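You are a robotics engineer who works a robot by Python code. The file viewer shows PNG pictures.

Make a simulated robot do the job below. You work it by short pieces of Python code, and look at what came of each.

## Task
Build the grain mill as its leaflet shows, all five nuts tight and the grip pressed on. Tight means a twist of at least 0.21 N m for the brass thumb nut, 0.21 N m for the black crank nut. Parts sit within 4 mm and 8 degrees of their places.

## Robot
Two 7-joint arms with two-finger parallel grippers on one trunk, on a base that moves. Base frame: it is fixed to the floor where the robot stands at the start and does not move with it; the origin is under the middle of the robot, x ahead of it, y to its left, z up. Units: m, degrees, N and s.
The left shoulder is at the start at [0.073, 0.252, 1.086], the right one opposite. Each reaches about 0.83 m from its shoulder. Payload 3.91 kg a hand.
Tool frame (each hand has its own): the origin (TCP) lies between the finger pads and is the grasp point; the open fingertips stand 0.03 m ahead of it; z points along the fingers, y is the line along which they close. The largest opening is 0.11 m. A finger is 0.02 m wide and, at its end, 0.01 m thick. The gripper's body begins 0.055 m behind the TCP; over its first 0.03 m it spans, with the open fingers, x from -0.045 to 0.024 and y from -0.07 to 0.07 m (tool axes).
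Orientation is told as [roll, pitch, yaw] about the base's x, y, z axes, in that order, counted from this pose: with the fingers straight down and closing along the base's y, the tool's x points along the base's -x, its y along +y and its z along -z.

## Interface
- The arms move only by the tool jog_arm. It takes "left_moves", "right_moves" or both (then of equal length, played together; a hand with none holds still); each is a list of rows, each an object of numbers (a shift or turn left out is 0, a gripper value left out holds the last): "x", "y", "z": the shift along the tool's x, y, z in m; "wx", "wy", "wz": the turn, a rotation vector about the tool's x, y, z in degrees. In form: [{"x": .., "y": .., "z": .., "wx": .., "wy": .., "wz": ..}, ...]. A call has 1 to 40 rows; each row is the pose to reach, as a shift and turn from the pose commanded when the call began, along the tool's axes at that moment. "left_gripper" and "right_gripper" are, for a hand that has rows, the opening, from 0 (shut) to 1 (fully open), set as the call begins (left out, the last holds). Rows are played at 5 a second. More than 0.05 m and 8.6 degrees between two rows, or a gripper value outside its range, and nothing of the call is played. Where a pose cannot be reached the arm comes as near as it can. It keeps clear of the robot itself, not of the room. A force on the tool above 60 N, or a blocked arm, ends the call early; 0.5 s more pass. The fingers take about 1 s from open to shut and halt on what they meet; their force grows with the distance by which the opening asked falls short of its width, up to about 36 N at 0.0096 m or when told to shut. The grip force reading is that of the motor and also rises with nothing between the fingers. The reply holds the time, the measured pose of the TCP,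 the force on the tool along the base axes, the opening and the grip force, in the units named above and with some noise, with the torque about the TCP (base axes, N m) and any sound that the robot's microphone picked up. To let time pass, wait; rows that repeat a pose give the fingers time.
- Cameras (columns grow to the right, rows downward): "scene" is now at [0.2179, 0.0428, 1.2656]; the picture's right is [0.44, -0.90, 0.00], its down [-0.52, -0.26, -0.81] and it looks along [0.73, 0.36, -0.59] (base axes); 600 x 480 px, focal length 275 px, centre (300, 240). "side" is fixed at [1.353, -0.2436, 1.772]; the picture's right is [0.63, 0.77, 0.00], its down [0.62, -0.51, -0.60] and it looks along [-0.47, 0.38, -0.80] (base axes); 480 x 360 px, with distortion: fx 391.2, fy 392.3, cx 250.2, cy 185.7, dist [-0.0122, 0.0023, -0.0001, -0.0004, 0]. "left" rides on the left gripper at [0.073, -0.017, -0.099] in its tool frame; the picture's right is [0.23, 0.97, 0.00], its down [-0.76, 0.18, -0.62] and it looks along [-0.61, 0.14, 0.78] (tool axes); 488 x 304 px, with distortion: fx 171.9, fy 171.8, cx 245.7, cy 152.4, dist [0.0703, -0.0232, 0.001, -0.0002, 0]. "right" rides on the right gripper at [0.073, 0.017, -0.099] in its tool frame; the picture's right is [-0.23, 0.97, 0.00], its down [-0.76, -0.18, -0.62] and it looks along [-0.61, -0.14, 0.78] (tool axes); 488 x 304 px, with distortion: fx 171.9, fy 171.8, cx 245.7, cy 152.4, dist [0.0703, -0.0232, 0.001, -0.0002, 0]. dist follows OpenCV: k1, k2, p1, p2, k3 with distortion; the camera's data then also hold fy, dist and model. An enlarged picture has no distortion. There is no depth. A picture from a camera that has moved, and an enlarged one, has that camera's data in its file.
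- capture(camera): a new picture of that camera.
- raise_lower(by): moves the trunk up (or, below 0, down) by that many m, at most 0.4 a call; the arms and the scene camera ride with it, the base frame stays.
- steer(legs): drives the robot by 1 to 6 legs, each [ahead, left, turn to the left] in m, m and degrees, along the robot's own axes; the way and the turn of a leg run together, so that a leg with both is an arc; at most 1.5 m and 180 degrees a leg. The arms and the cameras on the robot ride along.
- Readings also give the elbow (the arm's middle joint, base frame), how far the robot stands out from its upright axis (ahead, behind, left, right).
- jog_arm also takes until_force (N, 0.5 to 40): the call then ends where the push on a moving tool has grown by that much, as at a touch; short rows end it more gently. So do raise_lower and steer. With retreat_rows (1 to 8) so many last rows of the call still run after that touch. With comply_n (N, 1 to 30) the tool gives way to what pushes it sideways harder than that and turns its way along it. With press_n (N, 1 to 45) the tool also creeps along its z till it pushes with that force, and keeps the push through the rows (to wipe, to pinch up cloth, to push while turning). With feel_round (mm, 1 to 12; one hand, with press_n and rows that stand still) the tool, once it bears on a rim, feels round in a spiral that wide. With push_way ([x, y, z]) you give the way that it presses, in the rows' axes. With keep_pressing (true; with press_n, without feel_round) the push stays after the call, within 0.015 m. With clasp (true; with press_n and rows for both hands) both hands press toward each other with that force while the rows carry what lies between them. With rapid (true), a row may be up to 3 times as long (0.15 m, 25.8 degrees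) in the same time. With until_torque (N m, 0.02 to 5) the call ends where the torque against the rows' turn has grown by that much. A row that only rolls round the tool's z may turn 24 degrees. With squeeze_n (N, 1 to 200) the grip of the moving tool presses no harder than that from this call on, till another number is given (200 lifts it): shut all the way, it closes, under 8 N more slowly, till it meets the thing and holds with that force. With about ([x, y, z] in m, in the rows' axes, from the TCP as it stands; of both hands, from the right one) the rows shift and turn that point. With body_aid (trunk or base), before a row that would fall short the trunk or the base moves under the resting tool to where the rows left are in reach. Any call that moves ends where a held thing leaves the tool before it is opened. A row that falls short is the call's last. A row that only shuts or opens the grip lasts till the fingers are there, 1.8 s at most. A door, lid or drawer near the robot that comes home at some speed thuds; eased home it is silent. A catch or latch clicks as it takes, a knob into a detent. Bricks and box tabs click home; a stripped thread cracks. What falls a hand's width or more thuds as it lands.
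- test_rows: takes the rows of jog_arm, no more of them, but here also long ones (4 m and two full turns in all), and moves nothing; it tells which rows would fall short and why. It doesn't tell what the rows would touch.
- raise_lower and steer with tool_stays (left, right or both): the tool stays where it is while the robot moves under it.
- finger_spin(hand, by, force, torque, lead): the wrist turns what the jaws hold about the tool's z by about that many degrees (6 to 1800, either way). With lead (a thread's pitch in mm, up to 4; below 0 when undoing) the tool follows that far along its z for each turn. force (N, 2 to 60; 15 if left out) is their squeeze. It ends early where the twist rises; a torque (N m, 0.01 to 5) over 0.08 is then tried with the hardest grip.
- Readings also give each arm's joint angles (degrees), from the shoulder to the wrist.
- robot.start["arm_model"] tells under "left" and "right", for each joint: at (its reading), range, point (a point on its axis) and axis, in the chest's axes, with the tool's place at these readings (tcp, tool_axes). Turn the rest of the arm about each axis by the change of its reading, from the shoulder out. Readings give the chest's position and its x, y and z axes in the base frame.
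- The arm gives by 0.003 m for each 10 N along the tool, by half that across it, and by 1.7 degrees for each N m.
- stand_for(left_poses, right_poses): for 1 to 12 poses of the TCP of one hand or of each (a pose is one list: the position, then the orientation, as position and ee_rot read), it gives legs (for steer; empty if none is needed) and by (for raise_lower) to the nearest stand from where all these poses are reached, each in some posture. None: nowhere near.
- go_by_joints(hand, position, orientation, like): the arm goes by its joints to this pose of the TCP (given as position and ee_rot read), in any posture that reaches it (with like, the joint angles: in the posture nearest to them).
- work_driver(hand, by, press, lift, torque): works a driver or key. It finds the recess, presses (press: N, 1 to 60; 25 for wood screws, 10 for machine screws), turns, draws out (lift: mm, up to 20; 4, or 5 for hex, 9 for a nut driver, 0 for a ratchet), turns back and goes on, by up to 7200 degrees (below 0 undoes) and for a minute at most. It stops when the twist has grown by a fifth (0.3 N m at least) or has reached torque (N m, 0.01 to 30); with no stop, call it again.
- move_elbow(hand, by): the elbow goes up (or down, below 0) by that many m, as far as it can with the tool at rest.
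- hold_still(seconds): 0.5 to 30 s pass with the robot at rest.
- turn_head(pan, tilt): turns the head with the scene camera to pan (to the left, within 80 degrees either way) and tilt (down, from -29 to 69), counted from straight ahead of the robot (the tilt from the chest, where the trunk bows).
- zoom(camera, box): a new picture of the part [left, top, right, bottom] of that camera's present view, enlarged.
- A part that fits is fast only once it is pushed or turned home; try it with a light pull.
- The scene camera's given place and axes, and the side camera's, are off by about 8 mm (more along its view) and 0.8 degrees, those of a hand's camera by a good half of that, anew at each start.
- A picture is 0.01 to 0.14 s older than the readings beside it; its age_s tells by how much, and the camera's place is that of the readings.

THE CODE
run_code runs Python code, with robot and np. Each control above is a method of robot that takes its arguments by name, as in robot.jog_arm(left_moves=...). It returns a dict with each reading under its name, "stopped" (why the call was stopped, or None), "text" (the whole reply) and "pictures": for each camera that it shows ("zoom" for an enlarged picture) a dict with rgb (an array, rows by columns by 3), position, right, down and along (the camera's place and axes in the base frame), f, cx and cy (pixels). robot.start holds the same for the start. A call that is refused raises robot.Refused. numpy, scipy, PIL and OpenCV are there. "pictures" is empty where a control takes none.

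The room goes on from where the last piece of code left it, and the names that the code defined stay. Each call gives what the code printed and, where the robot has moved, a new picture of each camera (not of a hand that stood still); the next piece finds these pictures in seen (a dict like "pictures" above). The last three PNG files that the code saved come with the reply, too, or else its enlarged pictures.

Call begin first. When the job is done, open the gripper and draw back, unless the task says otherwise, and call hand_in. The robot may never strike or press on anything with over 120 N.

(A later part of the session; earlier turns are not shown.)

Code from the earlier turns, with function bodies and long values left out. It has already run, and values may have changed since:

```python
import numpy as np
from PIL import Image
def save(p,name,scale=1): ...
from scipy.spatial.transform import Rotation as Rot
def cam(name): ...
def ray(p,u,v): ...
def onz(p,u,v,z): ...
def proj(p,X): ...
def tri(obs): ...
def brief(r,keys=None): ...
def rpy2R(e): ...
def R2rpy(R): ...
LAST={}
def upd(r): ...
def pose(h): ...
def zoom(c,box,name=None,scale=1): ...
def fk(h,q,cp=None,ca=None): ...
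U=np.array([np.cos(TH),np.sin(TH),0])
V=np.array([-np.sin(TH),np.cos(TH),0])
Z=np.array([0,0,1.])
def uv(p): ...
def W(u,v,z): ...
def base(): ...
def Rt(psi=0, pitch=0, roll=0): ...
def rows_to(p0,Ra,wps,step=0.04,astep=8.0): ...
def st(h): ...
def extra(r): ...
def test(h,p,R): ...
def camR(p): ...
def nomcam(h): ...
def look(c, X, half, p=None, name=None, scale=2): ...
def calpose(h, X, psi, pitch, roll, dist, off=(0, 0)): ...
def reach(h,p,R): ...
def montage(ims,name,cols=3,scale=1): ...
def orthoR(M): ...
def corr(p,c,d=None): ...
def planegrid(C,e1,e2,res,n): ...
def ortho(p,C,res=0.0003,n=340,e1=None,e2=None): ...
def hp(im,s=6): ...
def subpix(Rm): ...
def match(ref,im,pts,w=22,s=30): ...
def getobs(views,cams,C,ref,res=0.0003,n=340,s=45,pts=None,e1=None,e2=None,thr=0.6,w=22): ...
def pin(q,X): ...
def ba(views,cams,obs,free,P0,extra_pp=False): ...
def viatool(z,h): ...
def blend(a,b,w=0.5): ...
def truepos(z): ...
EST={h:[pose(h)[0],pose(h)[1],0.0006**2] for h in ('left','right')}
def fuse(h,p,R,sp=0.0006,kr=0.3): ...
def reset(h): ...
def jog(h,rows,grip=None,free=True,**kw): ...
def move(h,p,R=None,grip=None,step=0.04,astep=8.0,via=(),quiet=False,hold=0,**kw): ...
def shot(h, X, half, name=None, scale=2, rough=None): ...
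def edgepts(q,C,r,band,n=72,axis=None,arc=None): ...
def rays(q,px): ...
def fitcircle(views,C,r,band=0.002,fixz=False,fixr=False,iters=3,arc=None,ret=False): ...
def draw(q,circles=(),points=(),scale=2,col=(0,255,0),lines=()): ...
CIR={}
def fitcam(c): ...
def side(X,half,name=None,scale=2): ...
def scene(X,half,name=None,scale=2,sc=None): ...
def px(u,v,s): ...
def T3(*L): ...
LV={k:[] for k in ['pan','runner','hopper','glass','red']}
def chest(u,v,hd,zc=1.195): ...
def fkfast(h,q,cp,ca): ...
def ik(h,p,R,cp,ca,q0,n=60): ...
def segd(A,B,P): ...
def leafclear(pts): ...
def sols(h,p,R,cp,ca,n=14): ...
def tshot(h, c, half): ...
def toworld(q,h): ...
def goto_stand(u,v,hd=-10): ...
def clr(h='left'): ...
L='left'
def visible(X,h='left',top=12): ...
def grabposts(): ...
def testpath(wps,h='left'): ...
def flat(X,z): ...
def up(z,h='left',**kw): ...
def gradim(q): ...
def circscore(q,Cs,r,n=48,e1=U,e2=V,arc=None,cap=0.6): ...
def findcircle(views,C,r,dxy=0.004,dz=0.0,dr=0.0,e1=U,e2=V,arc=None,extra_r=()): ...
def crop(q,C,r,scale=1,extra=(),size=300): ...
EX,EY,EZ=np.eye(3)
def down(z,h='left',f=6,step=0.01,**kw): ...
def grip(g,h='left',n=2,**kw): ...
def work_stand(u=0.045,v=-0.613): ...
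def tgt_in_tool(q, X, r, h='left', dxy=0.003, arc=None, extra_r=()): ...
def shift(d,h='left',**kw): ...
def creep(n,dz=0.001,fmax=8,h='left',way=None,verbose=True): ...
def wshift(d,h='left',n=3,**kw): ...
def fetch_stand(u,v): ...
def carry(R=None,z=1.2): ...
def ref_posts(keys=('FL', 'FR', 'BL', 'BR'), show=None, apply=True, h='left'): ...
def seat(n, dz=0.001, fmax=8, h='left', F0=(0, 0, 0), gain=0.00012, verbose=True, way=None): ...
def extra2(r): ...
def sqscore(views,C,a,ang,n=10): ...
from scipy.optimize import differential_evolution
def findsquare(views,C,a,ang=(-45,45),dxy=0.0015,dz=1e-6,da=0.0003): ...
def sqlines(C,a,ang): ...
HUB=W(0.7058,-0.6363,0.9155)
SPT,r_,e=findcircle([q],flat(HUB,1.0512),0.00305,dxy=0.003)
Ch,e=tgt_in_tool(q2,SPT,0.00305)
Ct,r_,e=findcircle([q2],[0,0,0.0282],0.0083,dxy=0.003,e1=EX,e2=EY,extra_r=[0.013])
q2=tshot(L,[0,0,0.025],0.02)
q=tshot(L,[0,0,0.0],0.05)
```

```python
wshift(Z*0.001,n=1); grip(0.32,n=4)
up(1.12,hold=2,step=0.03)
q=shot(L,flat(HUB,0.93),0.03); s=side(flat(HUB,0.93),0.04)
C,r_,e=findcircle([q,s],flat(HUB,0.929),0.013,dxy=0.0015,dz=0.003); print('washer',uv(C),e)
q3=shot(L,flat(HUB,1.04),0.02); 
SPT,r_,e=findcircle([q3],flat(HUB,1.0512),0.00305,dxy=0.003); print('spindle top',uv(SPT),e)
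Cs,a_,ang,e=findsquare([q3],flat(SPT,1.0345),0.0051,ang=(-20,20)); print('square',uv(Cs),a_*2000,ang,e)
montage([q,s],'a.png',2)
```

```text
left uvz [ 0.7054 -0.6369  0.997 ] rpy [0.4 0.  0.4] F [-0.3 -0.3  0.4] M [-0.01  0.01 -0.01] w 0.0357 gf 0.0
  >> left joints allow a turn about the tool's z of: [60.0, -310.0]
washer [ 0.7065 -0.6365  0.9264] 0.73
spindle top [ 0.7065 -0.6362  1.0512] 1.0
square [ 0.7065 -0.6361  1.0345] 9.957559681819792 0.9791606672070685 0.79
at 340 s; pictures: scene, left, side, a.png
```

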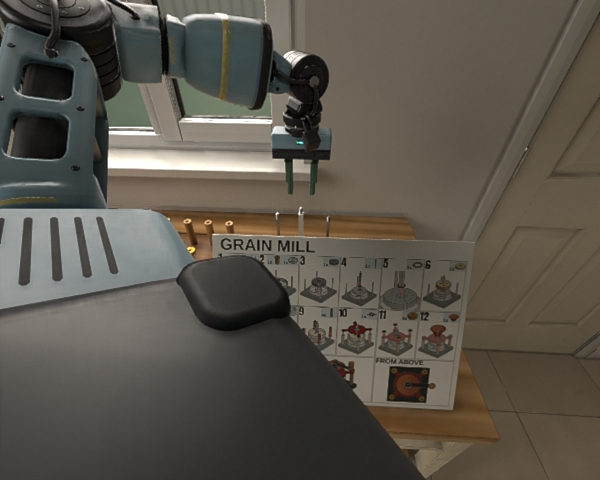

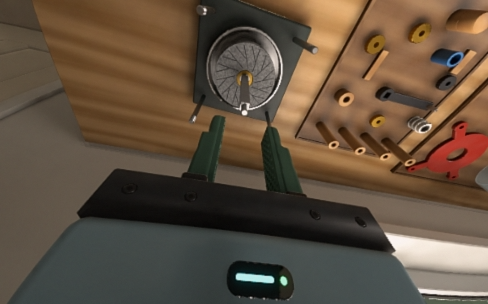

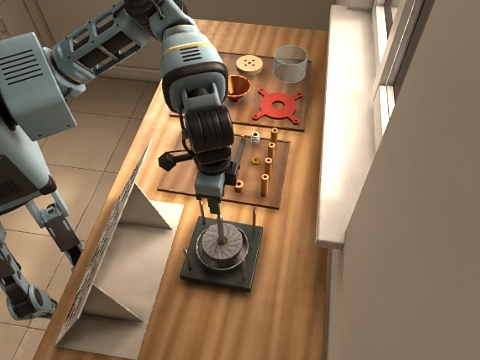

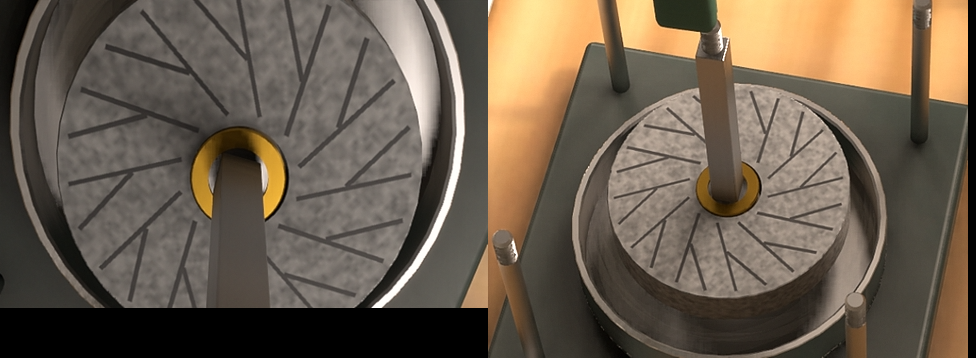

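```python
SPT=W(0.7063,-0.6365,1.0512)
fetch_stand(0.0,0.13)
RU=CIR['runner'][0].copy()
move(L,flat(RU,1.05),Rt(90),grip=1.0,quiet=True)
def lean_pose(G,psi,th,zg=0.025):
    R=Rt(psi,th); return G-R@np.array([0,0,zg]),R
p,R=lean_pose(flat(RU,0.95),90,27); move(L,p,R,hold=2); clr()
a=shot(L,RU,0.015); b=shot(L,RU,0.06)
C,r_,e=findcircle([b]+LV['runner'],RU,0.05,dxy=0.002,dz=0.002); print(uv(C),e)
Cs,a_,ang,e=findsquare([a],C,0.0059,dxy=0.002,da=0.0006); print('square',uv(Cs),a_*2000,ang,e)
montage([draw(a,lines=sqlines(Cs,a_,ang),scale=1),b],'a.png',2)
```

```text
steer None (array([-0.0007,  0.1301]), -9.1)
left uvz [0.6486 0.1597 0.9734] rpy [-0.3 26.9 90. ] F [ 1.   0.8 -0.9] M [ 0.06 -0.02  0.  ] w 0.1098 gf 0.1
  >> left joints allow a turn about the tool's z of: [130.0, -300.0]
  q [ 28. 108. -38. 106. -55.  38. -50.] elbow [0.475 0.452 1.295] upper 0.819 fore 0.76 chest z 1.2126
[0.6479 0.1474 0.8789] 0.9
square [0.6471 0.1477 0.8789] 11.75537115190003 10.793288485136163 0.99
at 350 s; pictures: scene, right, left, side, a.png
```

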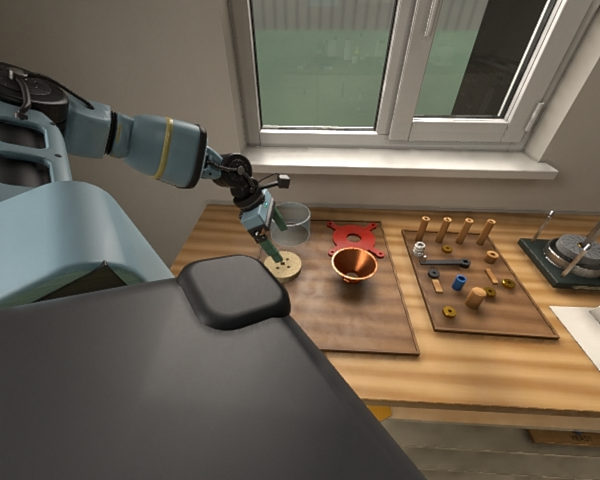

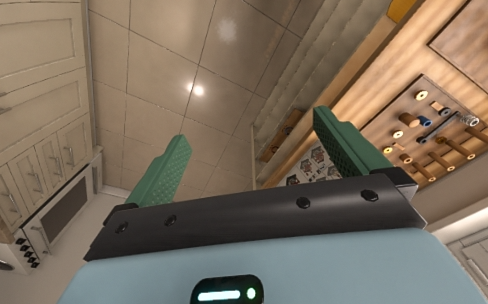

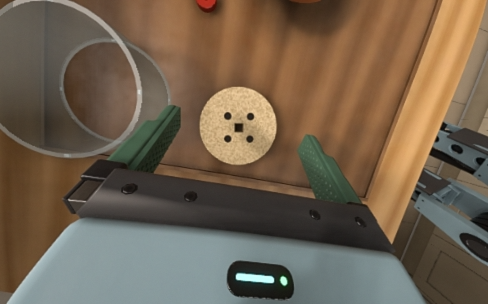

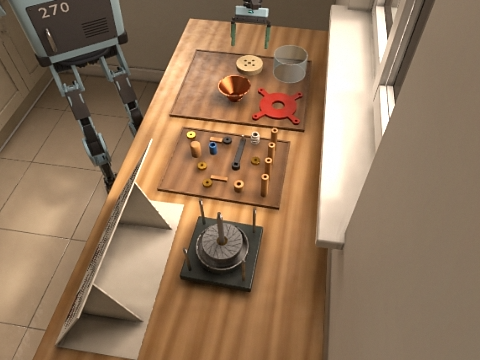

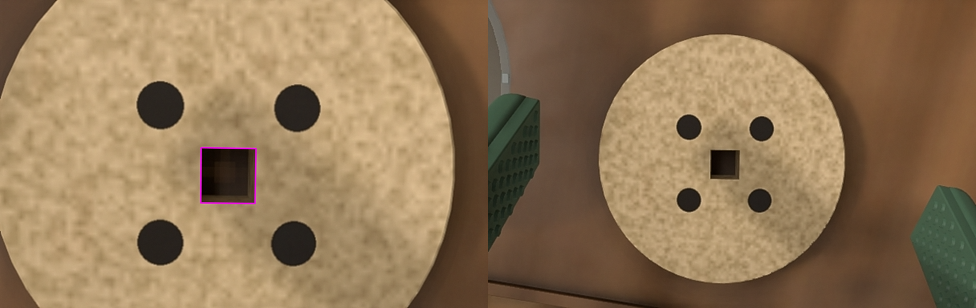

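```python
def dots(q,C,ang,e1=U,e2=V,rad=0.0212):
    P_=[]
    for k in range(4):
        t=np.radians(ang+45+90*k); X,r_,e=findcircle([q],C+rad*(np.cos(t)*e1+np.sin(t)*e2),0.005,dxy=0.002,dr=0.0003,e1=e1,e2=e2); P_.append((X,e))
    Pm=np.mean([p for p,e in P_],0); an=[(np.degrees(np.arctan2((p-Pm)@e2,(p-Pm)@e1))-45-90*k+180)%360-180 for k,(p,e) in enumerate(P_)]
    return Pm,np.mean(an),np.round(an,1),[e for p,e in P_],np.mean([np.linalg.norm(p-Pm) for p,e in P_])
print(dots(a,Cs,ang)); Pm,ANG_R=dots(a,Cs,ang)[:2]
RU=flat((Pm+C)/2,0.8785); PSI_R=90+ANG_R
p,R=lean_pose(flat(RU,0.92),PSI_R,27); move(L,p,R,quiet=True)
p,R=lean_pose(flat(RU,0.8695),PSI_R,27); r=move(L,p,R,step=0.008,until_force=4); clr()
q=tshot(L,[0,0,0.017],0.025); p,R=EST[L][:2]
Pm,an,aa,ee,rad=dots(q,R.T@(RU-p),ANG_R,R.T@U,R.T@V); print(uv(R@Pm+p-RU)*1000,an,ee,rad)
save(q,'a.png')
```

```text
(array([0.382 , 0.5427, 0.8789]), np.float64(10.641379272762599), array([10.7, 10.6, 10.7, 10.6]), [1.0, 1.0, 1.0, 1.0], np.float64(0.020541831214334703))
left uvz [0.6452 0.1567 0.8903] rpy [  0.2  27.  100.5] F [ 0.9 -0.5  0.2] M [0.   0.   0.01] w 0.1098 gf 0.1
  >> left joints allow a turn about the tool's z of: [140.0, -320.0]
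  q [ 15. 101. -34. 105. -70.  26. -32.] elbow [0.493 0.441 1.253] upper 0.819 fore 0.756 chest z 1.2126
[-0.05 -0.    0.  ] 10.834952810236722 [1.0, 1.0, 1.0, 1.0] 0.020637633150801617
at 354 s; pictures: scene, left, side, a.png
```

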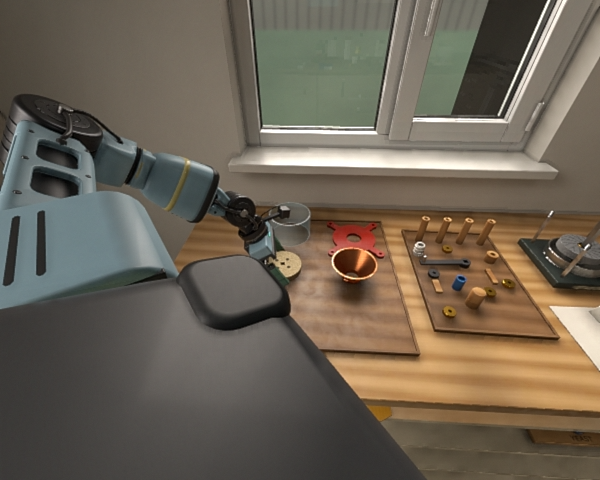

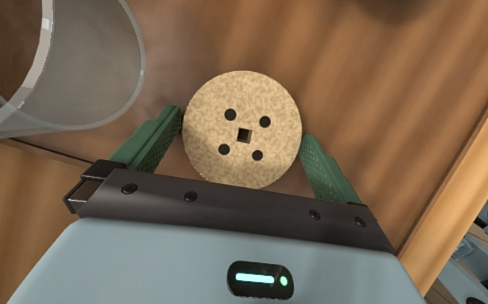

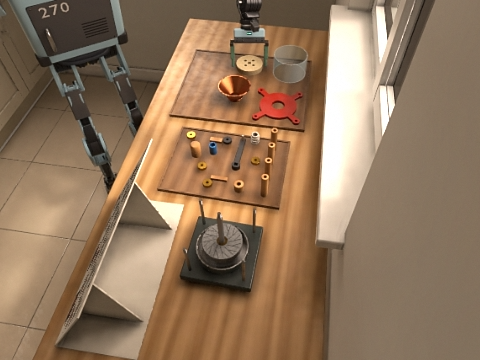

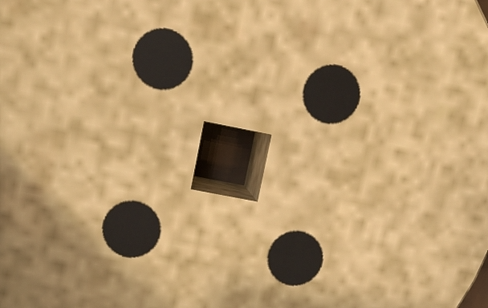

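```python
p,R=EST[L][:2]; RT=dict(C=Pm.copy(),e1=R.T@(np.cos(np.radians(an))*U+np.sin(np.radians(an))*V),e3=R.T@Z); RT['e2']=np.cross(RT['e3'],RT['e1'])
def runner_pose(verbose=True):
    q=tshot(L,RT['C'],0.06); P_=[]
    # outer rim: tilt; dots: centre and angle
    Pm,an,aa,ee,rad=dots(q,RT['C'],0,RT['e1'],RT['e2'],rad=0.0206)
    def f(x):
        Rr=Rot.from_rotvec(x[3]*RT['e1']+x[4]*RT['e2']).as_matrix()
        return -circscore(q,(Pm+x[0]*RT['e1']+x[1]*RT['e2']+x[2]*RT['e3'])[None],0.05,n=96,e1=Rr@RT['e1'],e2=Rr@RT['e2'],cap=1.5)[0]
    s=differential_evolution(f,[(-0.0003,0.0003)]*2+[(-0.002,0.002)]+[(-0.08,0.08)]*2,seed=0,popsize=15,maxiter=60,polish=False)
    if verbose: print('centre',Pm*1000,'angle',round(an,2),ee,'rad',round(rad*1000,2),'dz',round(s.x[2]*1000,2),'tilt',np.round(np.degrees(s.x[3:]),1),round(-s.fun,2))
    return Pm,an,q
runner_pose()
grip(0,squeeze_n=200,n=3)
up(0.97,step=0.015,hold=1); r=upd(robot.hold_still(seconds=1)); st(L)
Pm,an,q=runner_pose()
save(scene(EST[L][0]-Z*0.02,0.08),'a.png')
```

```text
centre [ 3.6737 -0.3343 16.0472] angle -0.05 [1.0, 1.0, 1.0, 1.0] rad 20.65 dz -0.45 tilt [0.3 0.5] 0.74
left uvz [0.6451 0.1567 0.8905] rpy [  0.2  27.  100.6] F [-0.1  1.4  1.6] M [-0.18  0.04  0.02] w 0.0983 gf 35.8
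  >> left joints allow a turn about the tool's z of: [140.0, -320.0]
left uvz [0.6444 0.1593 0.9709] rpy [  0.2  26.9 100.4] F [ 0.3  0.  -4.5] M [0.01 0.01 0.  ] w 0.0983 gf 36.4
centre [ 3.6974  0.0656 16.0597] angle 0.0 [1.0, 1.0, 1.0, 1.0] rad 20.64 dz -0.66 tilt [ 0.8 -0.9] 0.61
at 357 s; pictures: scene, left, side, a.png
```

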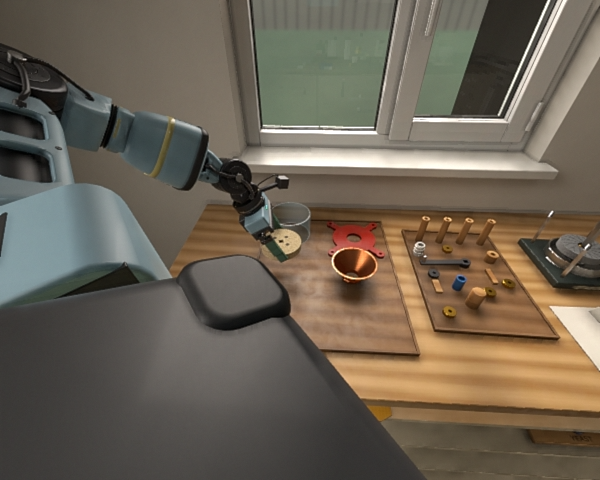

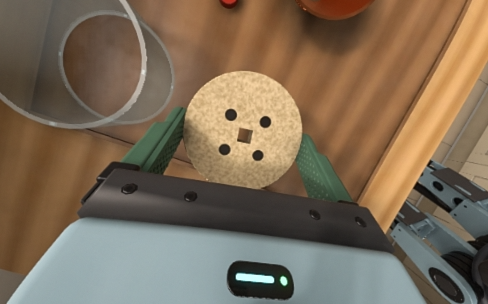

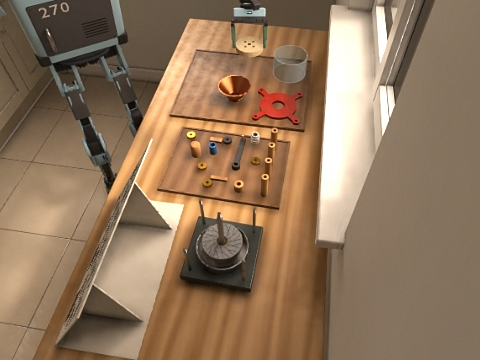

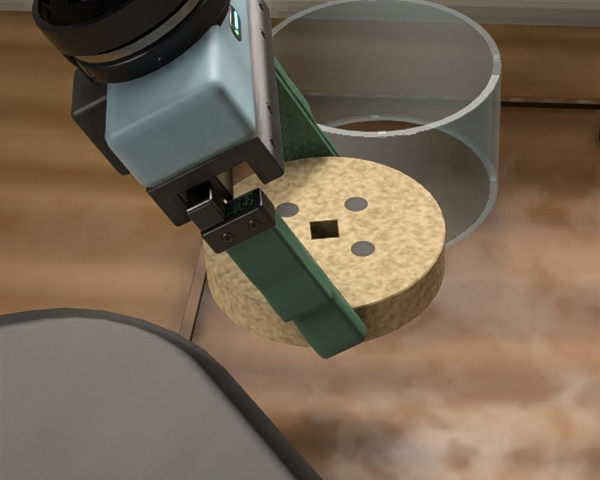

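```python
RT['C']=Pm.copy()
def Rrun(ang):
    d=np.cos(np.radians(ang))*U+np.sin(np.radians(ang))*V
    return np.stack([d,np.cross(Z,d),Z],1)@np.stack([RT['e1'],RT['e2'],RT['e3']],1).T
def run_to(X,ang,**kw):
    R=Rrun(ang); return move(L,X-R@RT['C'],R,**kw)
up(1.2,step=0.03); (bu,bv),_=base(); move(L,W(bu+0.66,bv,1.2),Rrun(0.5),quiet=True,step=0.03); work_stand()
run_to(flat(SPT,1.15)+V*0.06,0.5,step=0.03,quiet=True)
run_to(flat(SPT,1.085)+V*0.07,0.5,step=0.02,hold=2); clr()
p,R=EST[L][:2]; q=toworld(tshot(L,R.T@(SPT-Z*0.015-p),0.012),L)
C,r_,e=findcircle([q],SPT,0.00305,dxy=0.003); print('tip',uv(C),e)
Cs,a_,ang,e=findsquare([q],flat(C,1.0345),0.0051,ang=(-20,20)); print('square',uv(Cs),a_*2000,ang,e)
Image.fromarray(draw(q,lines=sqlines(Cs,a_,ang),scale=2)[100:516,250:726]).save('a.png')
```

```text
steer None (array([ 0.041 , -0.6107]), -8.9)
left uvz [ 0.7065 -0.5545  1.0974] rpy [ 0.1 26.7 90.5] F [ 0.4  0.  -4.1] M [ 0.06 -0.03  0.01] w 0.0983 gf 36.5
  >> left joints allow a turn about the tool's z of: [130.0, -270.0]
  q [ 41. 117. -37. 102. -46.  56. -52.] elbow [ 0.481 -0.27   1.339] upper 0.247 fore 0.231 chest z 1.2119
tip [ 0.706  -0.6376  1.0512] 0.51
square [ 0.7057 -0.6376  1.0345] 10.34882095447464 -0.5280613090108144 0.57
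at 368 s; pictures: scene, right, left, side, a.png
```

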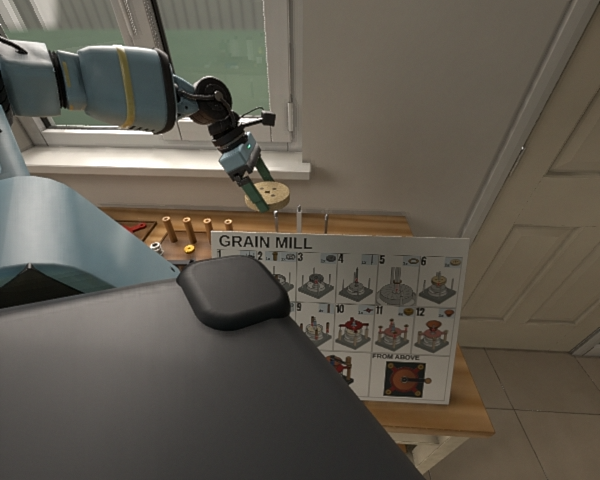

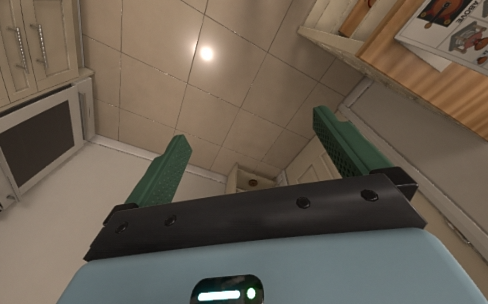

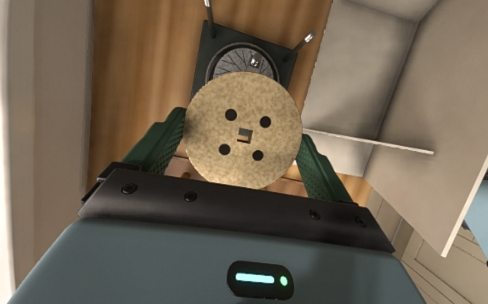

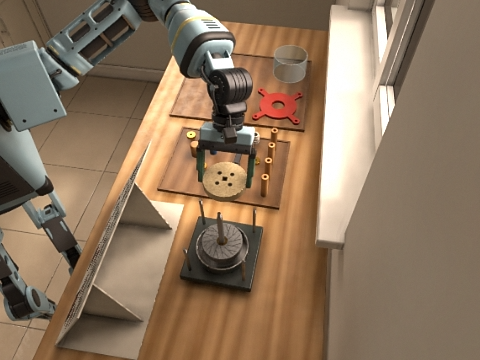

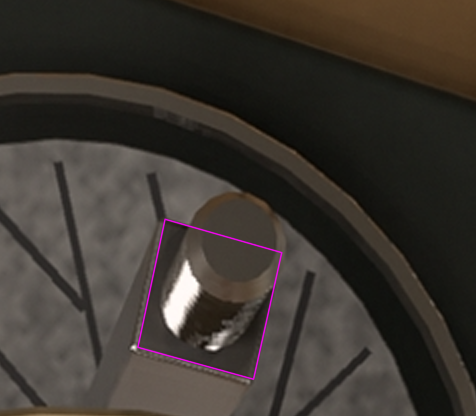

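```python
run_to(flat(SPT,1.085),0.0,step=0.02,quiet=True)
run_to(flat(SPT,1.077),0.0,step=0.004,hold=2,until_force=3,quiet=True)
def look_hole():
    p,R=EST[L][:2]; q=tshot(L,RT['C'],0.012)
    Cs,e=tgt_in_tool(q,SPT,0.00305); d=R@(Cs-RT['C']); print('tip - hole',uv(d)*1000,e); return q,d
q,d=look_hole()
Pm,an,q2=runner_pose()
montage([q,q2],'a.png',2)
```

```text
tip - hole [ -0.0506  -0.0568 -25.8137] 0.92
centre [ 3.6751  0.0657 16.0484] angle 0.05 [1.0, 1.0, 1.0, 1.0] rad 20.58 dz -0.82 tilt [1.  0.2] 0.52
at 370 s; pictures: scene, left, side, a.png
```

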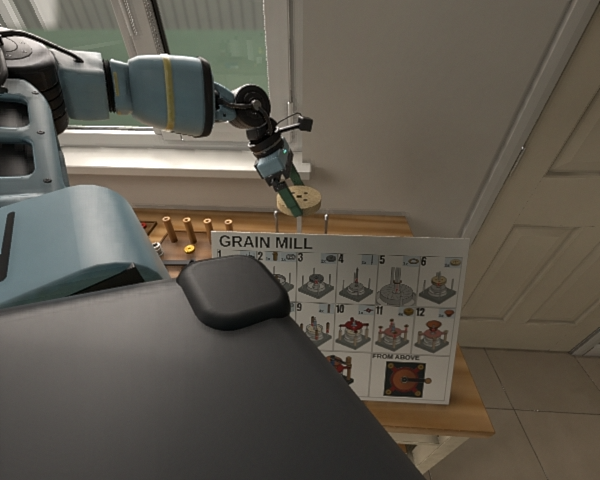

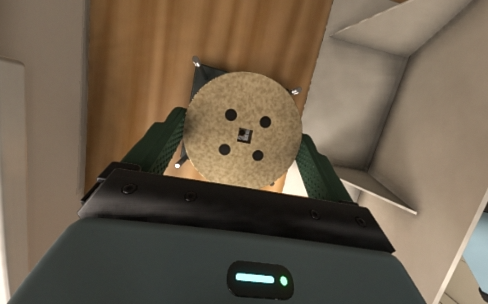

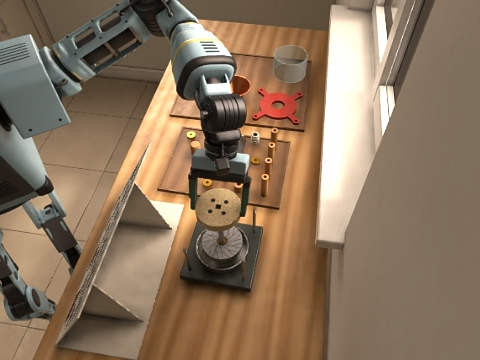

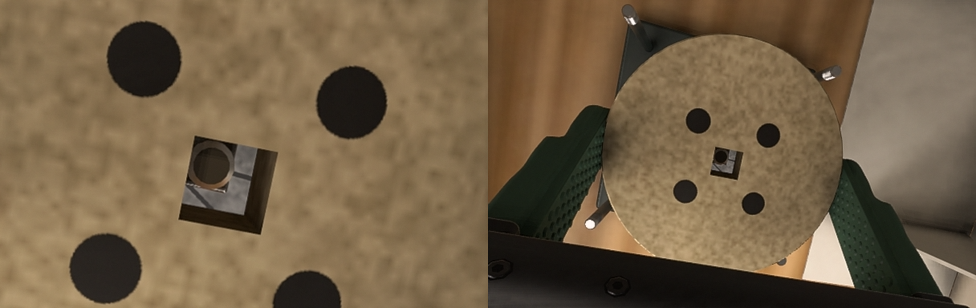

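```python
def wmove(d,h='left',**kw): return move(h,EST[h][0]+np.array(d),**kw)
wmove(-Z*0.018,step=0.004,until_force=3,hold=2,quiet=True); q,d=look_hole()
wmove(W(uv(d)[0],uv(d)[1],0),hold=1,quiet=True)
r=wmove(-Z*0.016,step=0.002,until_force=4)
q2,d=look_hole(); montage([q,q2],'a.png',2)
```

```text
tip - hole [-0.0988 -0.2416 -7.4739] 0.69
left uvz [ 0.7064 -0.6276  1.0552] rpy [ 0.2 26.8 90. ] F [ 0.3 -0.4 -4.6] M [0.06 0.01 0.  ] w 0.0983 gf 36.2
  >> left joints allow a turn about the tool's z of: [130.0, -270.0]
tip - hole [-0.111   0.4106  8.7268] 0.89
at 375 s; pictures: scene, left, side, a.png
```

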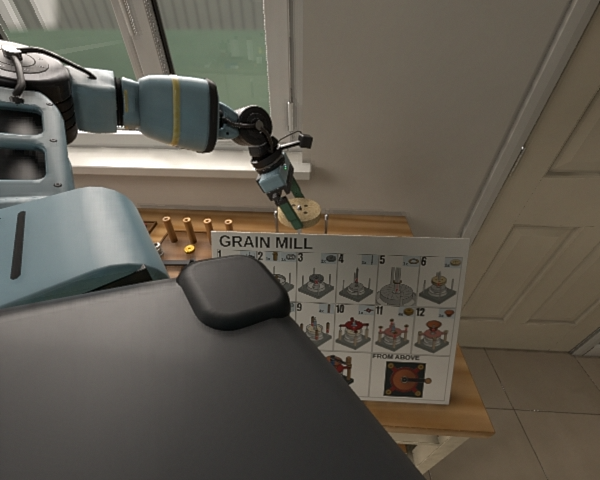

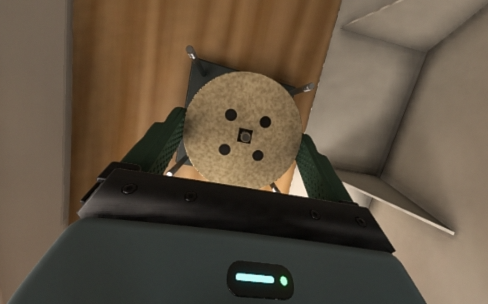

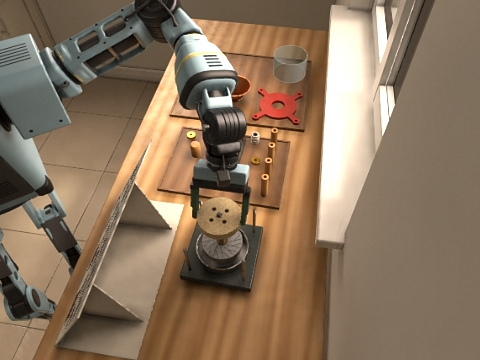

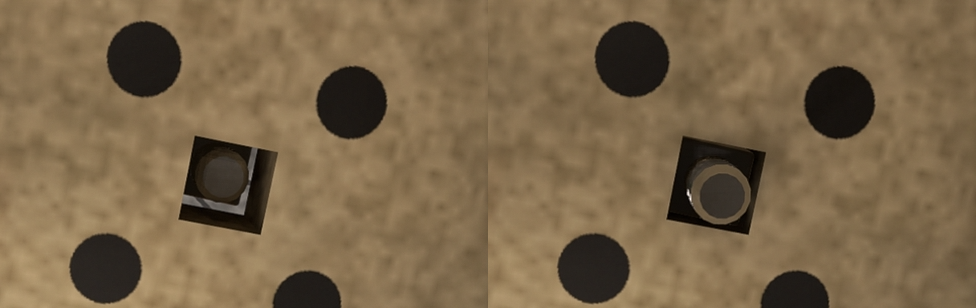

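```python
wmove(V*0.0002,quiet=True)
r=wmove(-Z*0.072,step=0.006,until_force=5); clr()
print('stone top',uv(EST[L][0]+EST[L][1]@RT['C']))
sc=cam('scene'); save(scene(flat(HUB,1.04),0.08,sc=sc),'a.png'); save(side(flat(HUB,1.0),0.09),'b.png')
```

```text
left uvz [ 0.7061 -0.6267  0.9843] rpy [ 0.2 26.8 90. ] F [ 0.1  0.  -4.1] M [0.01 0.   0.  ] w 0.0983 gf 35.7
  >> left joints allow a turn about the tool's z of: [130.0, -290.0]
  q [ 11. 104. -14. 102. -61.  44. -41.] elbow [ 0.54  -0.31   1.273] upper 0.203 fore 0.158 chest z 1.2124
stone top [ 0.7062 -0.6373  0.971 ]
at 378 s; pictures: scene, left, side, a.png, b.png
```

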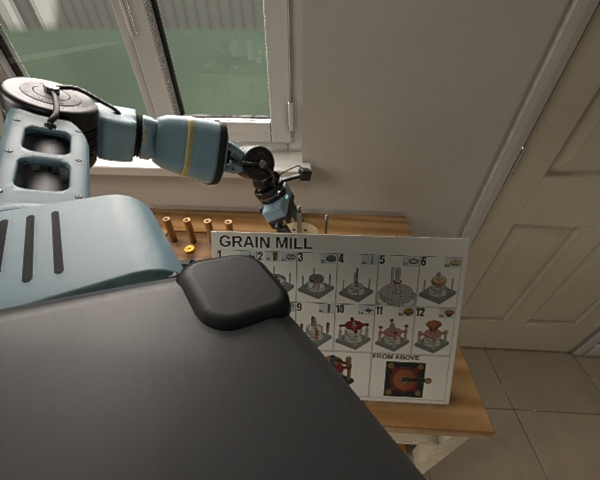

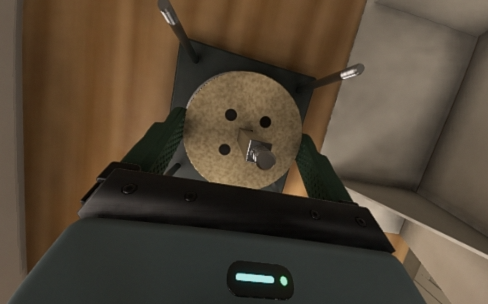

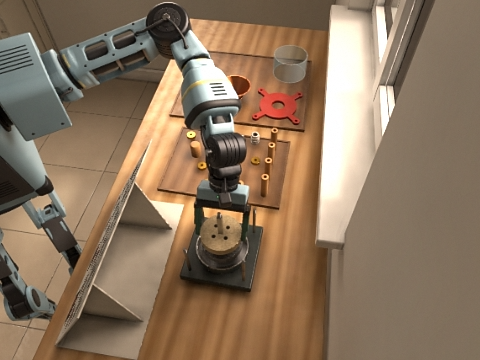

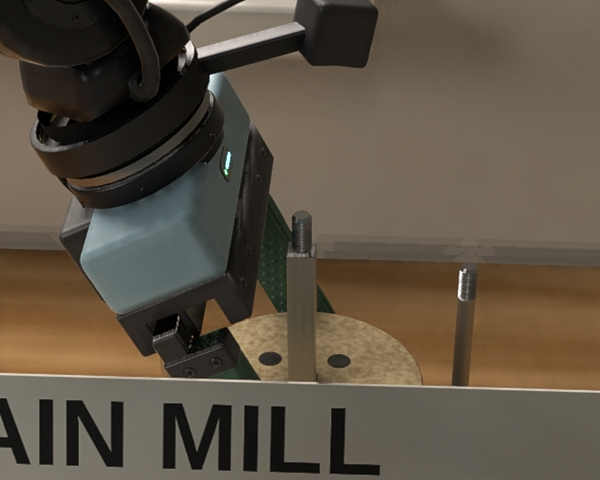

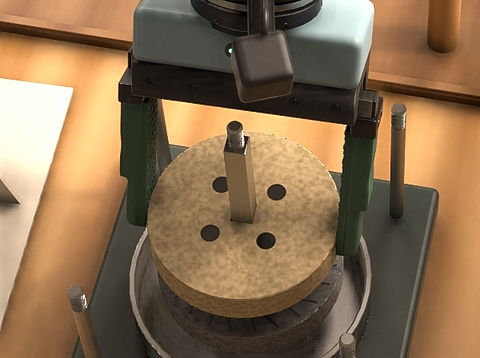

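```python
r=wmove(-Z*0.025,step=0.003,until_force=5); clr()
r=seat(5,fmax=9,F0=(0,0,-4.2))
p,R=pose(L); print('stone top',uv(p+R@RT['C']))
```

```text
STOPPED: stopped in row 9 (left hand): the force on the tool changed by as much as was asked; the commanded pose now lies on the row's line, as far along as the tool got
left uvz [ 0.7047 -0.6253  0.9614] rpy [ 0.2 26.9 90. ] F [ 0.2 -0.4 -2.1] M [-0.    0.01 -0.01] w 0.0983 gf 36.4
  >> left joints allow a turn about the tool's z of: [130.0, -300.0] | stopped in row 9 (left hand): the force on the tool changed by as much as was asked; the commanded pose now lies on the row's line, as far along as the tool got
  q [  5. 102. -11. 101. -63.  42. -41.] elbow [ 0.543 -0.313  1.259] upper 0.196 fore 0.149 chest z 1.2129
  cmd [ 0.7047 -0.6253  0.9604] meas [ 0.7049 -0.6248  0.9613] F [-0.1  0.1  2.4] M [ 0.01  0.01 -0.03] 0.0983
  cmd [ 0.7047 -0.6253  0.9594] meas [ 0.7048 -0.6249  0.9613] F [ 0.4 -0.1  6.5] M [-0.02  0.03  0.03] 0.0983
  cmd [ 0.7047 -0.6253  0.9584] meas [ 0.7048 -0.6249  0.9613] F [-0.5  0.7  8.9] M [ 0.02  0.05 -0.03] 0.0983
  cmd [ 0.7047 -0.6253  0.9574] meas [ 0.7051 -0.626   0.9616] F [ 0.1 -1.2 10.2] M [-0.02  0.06 -0.03] 0.0983
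stone top [ 0.7049 -0.6366  0.949 ]
at 384 s; pictures: scene, left, side
```

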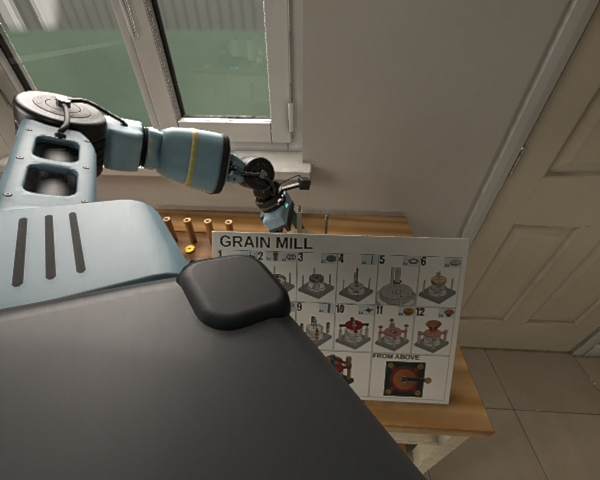

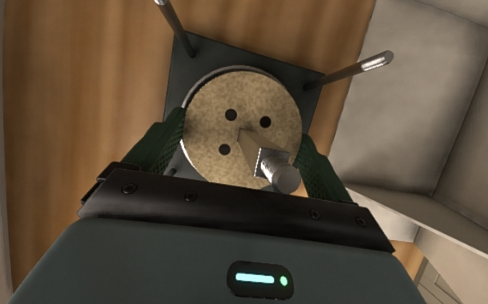

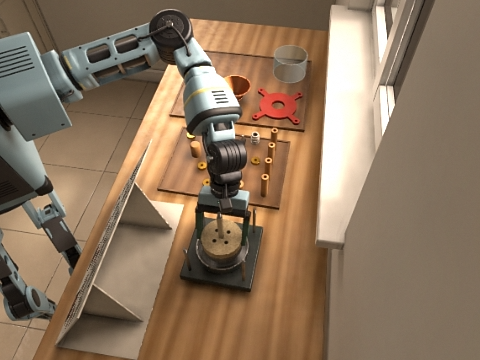

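```python
wshift(Z*0.003,free=False); grip(1.0)
wmove(Z*0.16,step=0.02,quiet=True)
SG=CIR['spring'][0].copy()
move(L,flat(SG,1.10),Rt(20),grip=0.33,quiet=True)
vs=[]
for p,R in [(flat(SG,0.99)-U*0.03,Rt(20,-15)),(flat(SG,0.985),Rt(20))]:
    if not reach(L,p,R): print('no',test(L,p,R)); continue
    move(L,p,R,hold=2); clr(); vs.append(shot(L,SG-Z*0.012,0.025))
vs.append(side(SG,0.03))
C,r_,e=findcircle(vs,SG,0.0082,dxy=0.002,dz=0.003,dr=0.001); print('in',uv(C),r_*2000,e)
montage([draw(q,[(C,r_)],scale=1) for q in vs],'a.png',3)
```

```text
left uvz [ 0.705  -0.6256  0.9604] rpy [ 0.1 27.1 89.7] F [ 0.1 -0.2 -0.1] M [ 0.02 -0.03 -0.01] w 0.1099 gf 0.1
  >> left joints allow a turn about the tool's z of: [130.0, -300.0]
left uvz [ 0.6984 -0.2347  0.9893] rpy [  0.  -15.1  20. ] F [ 0.1 -0.5  0.6] M [-0.03 -0.02 -0.01] w 0.0359 gf 0.1
  >> left joints allow a turn about the tool's z of: [30.0, -360.0]
  q [  65.  129.  -87.  101.  -78.   44. -136.] elbow [ 0.393 -0.207  1.336] upper 0.269 fore 0.286 chest z 1.2121
left uvz [ 0.7265 -0.2333  0.9856] rpy [ 0.   0.  19.9] F [ 0.2 -0.1  0. ] M [0.03 0.02 0.02] w 0.0359 gf 0.0
  >> left joints allow a turn about the tool's z of: [20.0, -360.0]
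  q [  66.  118.  -83.   80.  -64.   64. -152.] elbow [ 0.443 -0.22   1.296] upper 0.256 fore 0.309 chest z 1.2121
in [ 0.7276 -0.2324  0.8936] 16.1 1.0
at 393 s; pictures: scene, left, side, a.png
```

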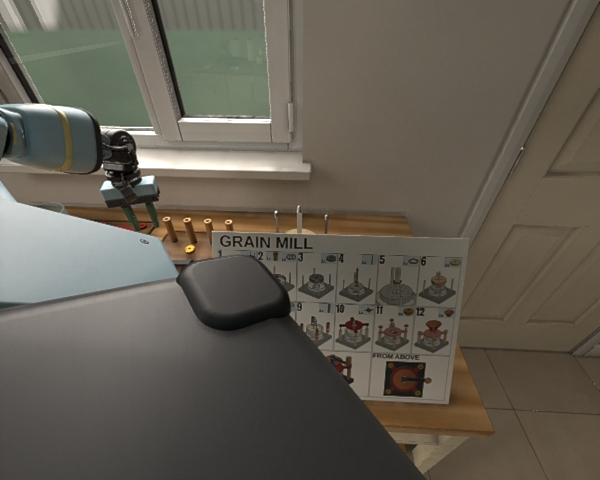

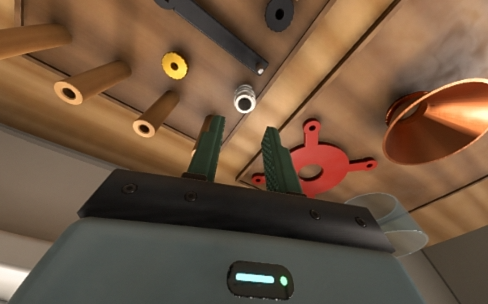

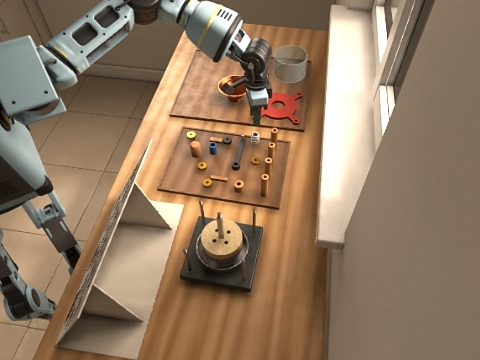

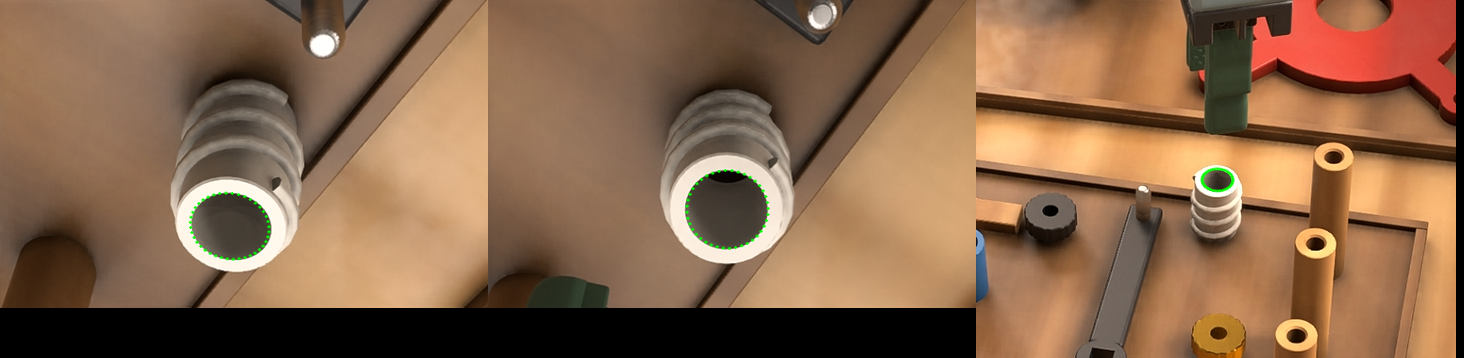

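```python
def pick_round(X,r,depth,psi,squeeze=20,extra_r=(),lift=0.06,dxy=0.003):
    zt=0.03-depth
    move(L,flat(X,X[2]+0.03+0.008),Rt(psi),step=0.02,until_force=4,quiet=True,hold=1)
    q=tshot(L,[0,0,0.038],0.025); Ch,e=tgt_in_tool(q,X,r,extra_r=extra_r,dxy=dxy); print('above',Ch*1000,e)
    if e<0.5 or LAST['stopped']: save(q,'a.png'); raise RuntimeError('not found')
    shift([Ch[0]*0.7,Ch[1],0])
    rr=move(L,flat(EST[L][0],X[2]+zt),step=0.005,until_force=4,quiet=True,hold=1)
    q=tshot(L,[0,0,zt+0.01],0.025); Ch,e=tgt_in_tool(q,X,r,extra_r=extra_r); print('round',Ch*1000,e,uv(EST[L][0]))
    if e<0.5 or rr['stopped'] or abs(Ch[0])>0.002: save(q,'a.png'); raise RuntimeError('not centred')
    zt=Ch[2]
    grip(0,squeeze_n=squeeze,n=4)
    wmove(Z*lift,step=0.012,hold=1)
    q2=tshot(L,[0,0,zt+0.01],0.025); Ct,r_,e=findcircle([q2],[0,0,zt],r,dxy=0.003,e1=EX,e2=EY,extra_r=extra_r); print('held',Ct*1000,e)
    montage([q,draw(q2,scale=1)],'a.png',2)
    return Ct
SG=C.copy()
Ct=pick_round(SG,0.00805,0.014,20,squeeze=20,extra_r=[0.011])
```

```text
above [ 0.6203 -0.0395 38.0495] 0.86
round [ 0.2273 -1.1481 16.0948] 0.82 [ 0.7269 -0.2316  0.9097]
left uvz [ 0.7264 -0.2303  0.9099] rpy [ 0.1 -0.3 19.9] F [-0.   0.3  0.3] M [-0.01 -0.01  0.  ] w 0.0252 gf 17.2
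  >> left joints allow a turn about the tool's z of: [20.0, -360.0]
left uvz [ 0.7269 -0.232   0.9706] rpy [ 0.1 -0.4 19.9] F [ 0.6 -0.4 -0.7] M [ 0.03  0.02 -0.02] w 0.0252 gf 17.3
  >> left joints allow a turn about the tool's z of: [20.0, -360.0]
held [ 0.1     0.4    16.0948] 0.8
at 400 s; pictures: scene, left, side, a.png
```

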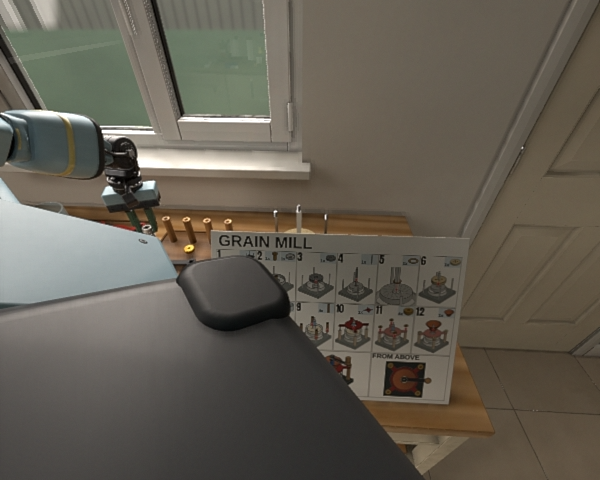

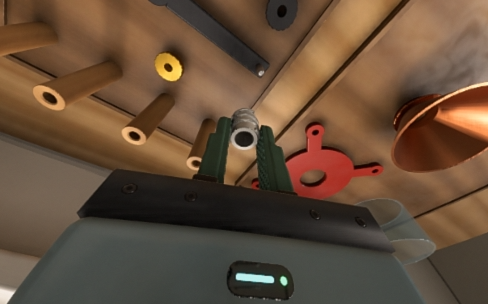

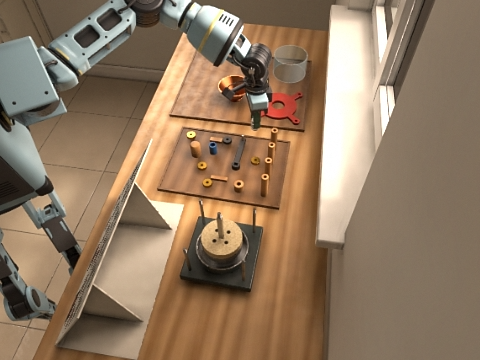

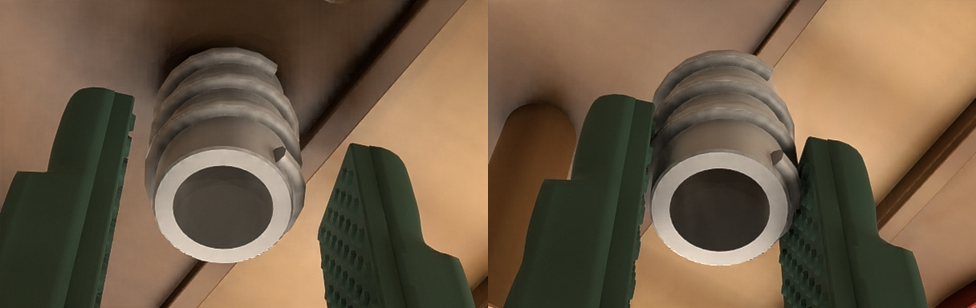

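```python
def align_over(X,r,Cb,zb,psi,gap=0.03,safe=1.15,extra_r=(),arc=None,show='a.png'):
    # bring the held part (axis at Cb in tool xy, bottom at tool z=zb) over the round feature X
    if EST[L][0][2]<safe: up(safe,step=0.03)
    R=Rt(psi); move(L,flat(X,safe)-R@np.array([Cb[0],Cb[1],0]),R,quiet=True,step=0.03)
    move(L,flat(EST[L][0],X[2]+zb+gap),quiet=True,step=0.02,hold=2); ds=[]
    for i in range(2):
        q=tshot(L,[0,0,zb+gap*0.5],0.025); Ch,e=tgt_in_tool(q,X,r,extra_r=extra_r,arc=arc); 
        R=EST[L][1]; dn=R.T@-Z; Cp=Ch-dn*(Ch[2]-zb)/dn[2]; d=Cp[:2]-np.array(Cb[:2]); print('target',Ch*1000,e,'d',d*1000)
        if e<0.5: save(q,show); raise RuntimeError('target not found')
        shift([d[0],d[1],0])
        if np.linalg.norm(d)<0.0004: break
    return q
q=align_over(SPT,0.00305,Ct,0.0517,0)
wmove(-Z*0.040,step=0.005,until_force=3,hold=1)
s=side(flat(HUB,1.05),0.03); c=scene(flat(HUB,1.05),0.03); montage([q,s,c],'a.png',3)
```

```text
target [ 1.1845  0.4121 82.1371] 0.84 d [ 1.1388 -0.0803]
target [-0.0843  0.4267 82.1894] 0.71 d [-0.1143 -0.086 ]
left uvz [ 0.7064 -0.6382  1.0957] rpy [-0.3  0.2 -0.2] F [-0.  -0.8 -0.8] M [-0.    0.01  0.  ] w 0.0252 gf 17.0
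  >> left joints allow a turn about the tool's z of: [60.0, -310.0]
at 409 s; pictures: scene, left, side, a.png
```

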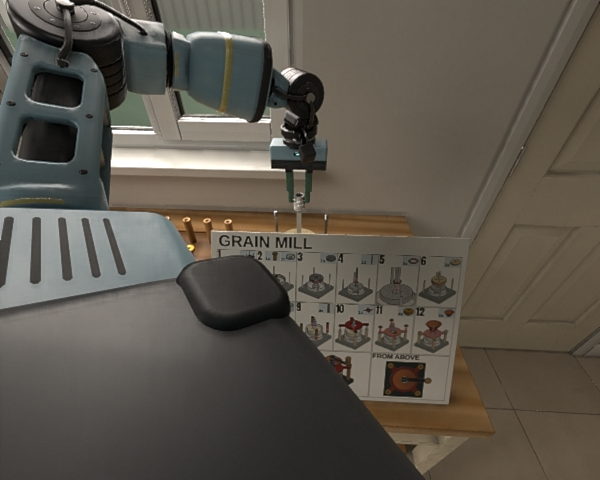

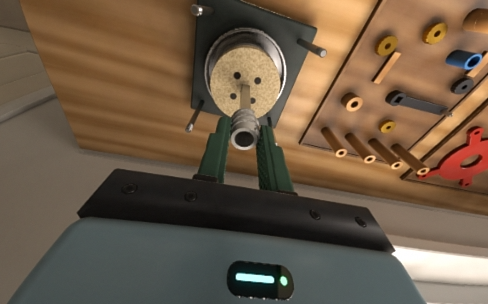

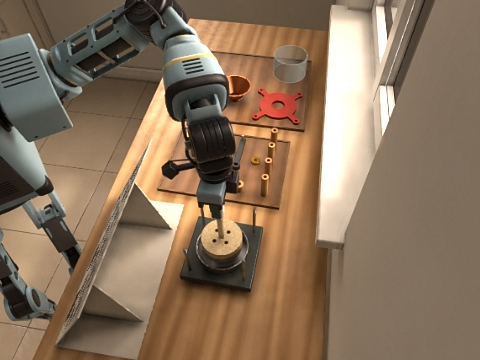

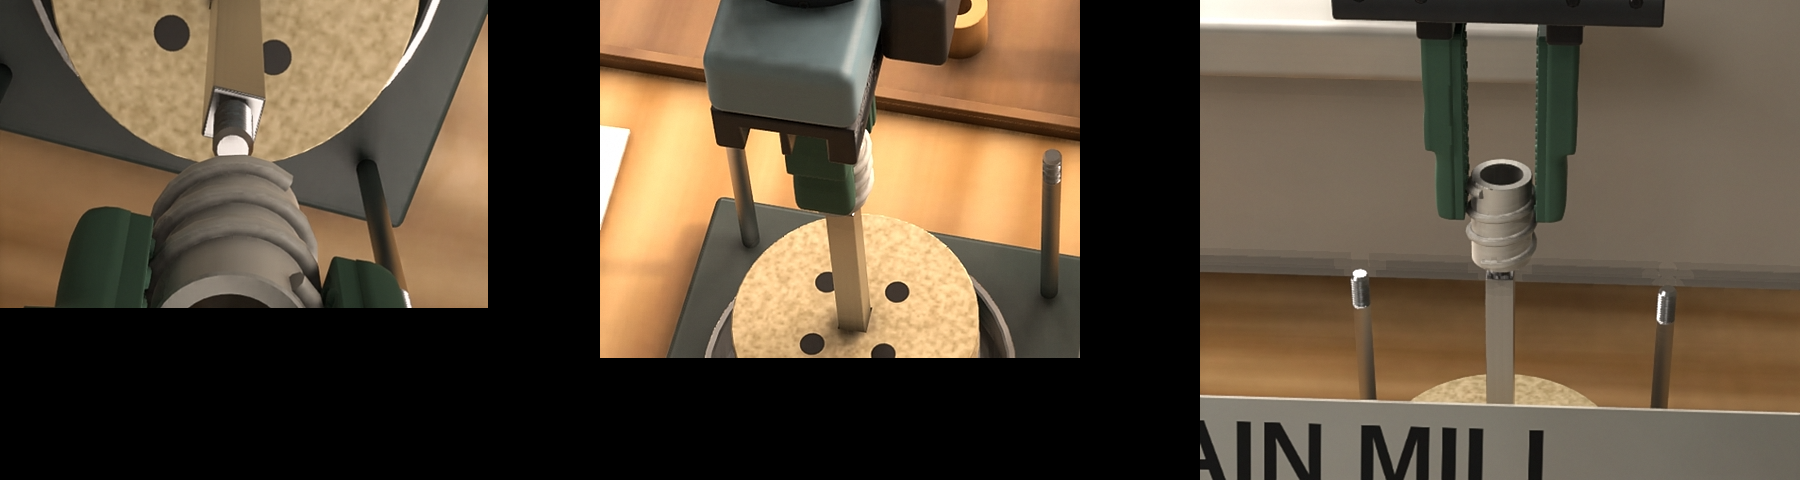

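```python
r=wmove(-Z*0.018,step=0.002,until_force=3)
if not r['stopped']:
    r=down(0.998,f=4,step=0.006)
print('bottom at',EST[L][0][2]-0.0517)
q=tshot(L,[0,0,0.03],0.03); save(q,'a.png')
```

```text
left uvz [ 0.7055 -0.6366  1.0767] rpy [-0.3  0.2 -0.2] F [-0.1  1.1  0.4] M [0. 0. 0.] w 0.0252 gf 17.0
  >> left joints allow a turn about the tool's z of: [60.0, -310.0]
STOPPED: stopped in row 14 (left hand): the force on the tool changed by as much as was asked; the commanded pose now lies on the row's line, as far along as the tool got
left uvz [ 0.7061 -0.6357  0.9998] rpy [-0.3  0.2 -0.2] F [ 0.  -0.3 -0.2] M [-0.01  0.01 -0.01] w 0.0252 gf 16.8
  >> left joints allow a turn about the tool's z of: [60.0, -310.0] | stopped in row 14 (left hand): the force on the tool changed by as much as was asked; the commanded pose now lies on the row's line, as far along as the tool got
bottom at 0.9481
at 415 s; pictures: scene, left, side, a.png
```

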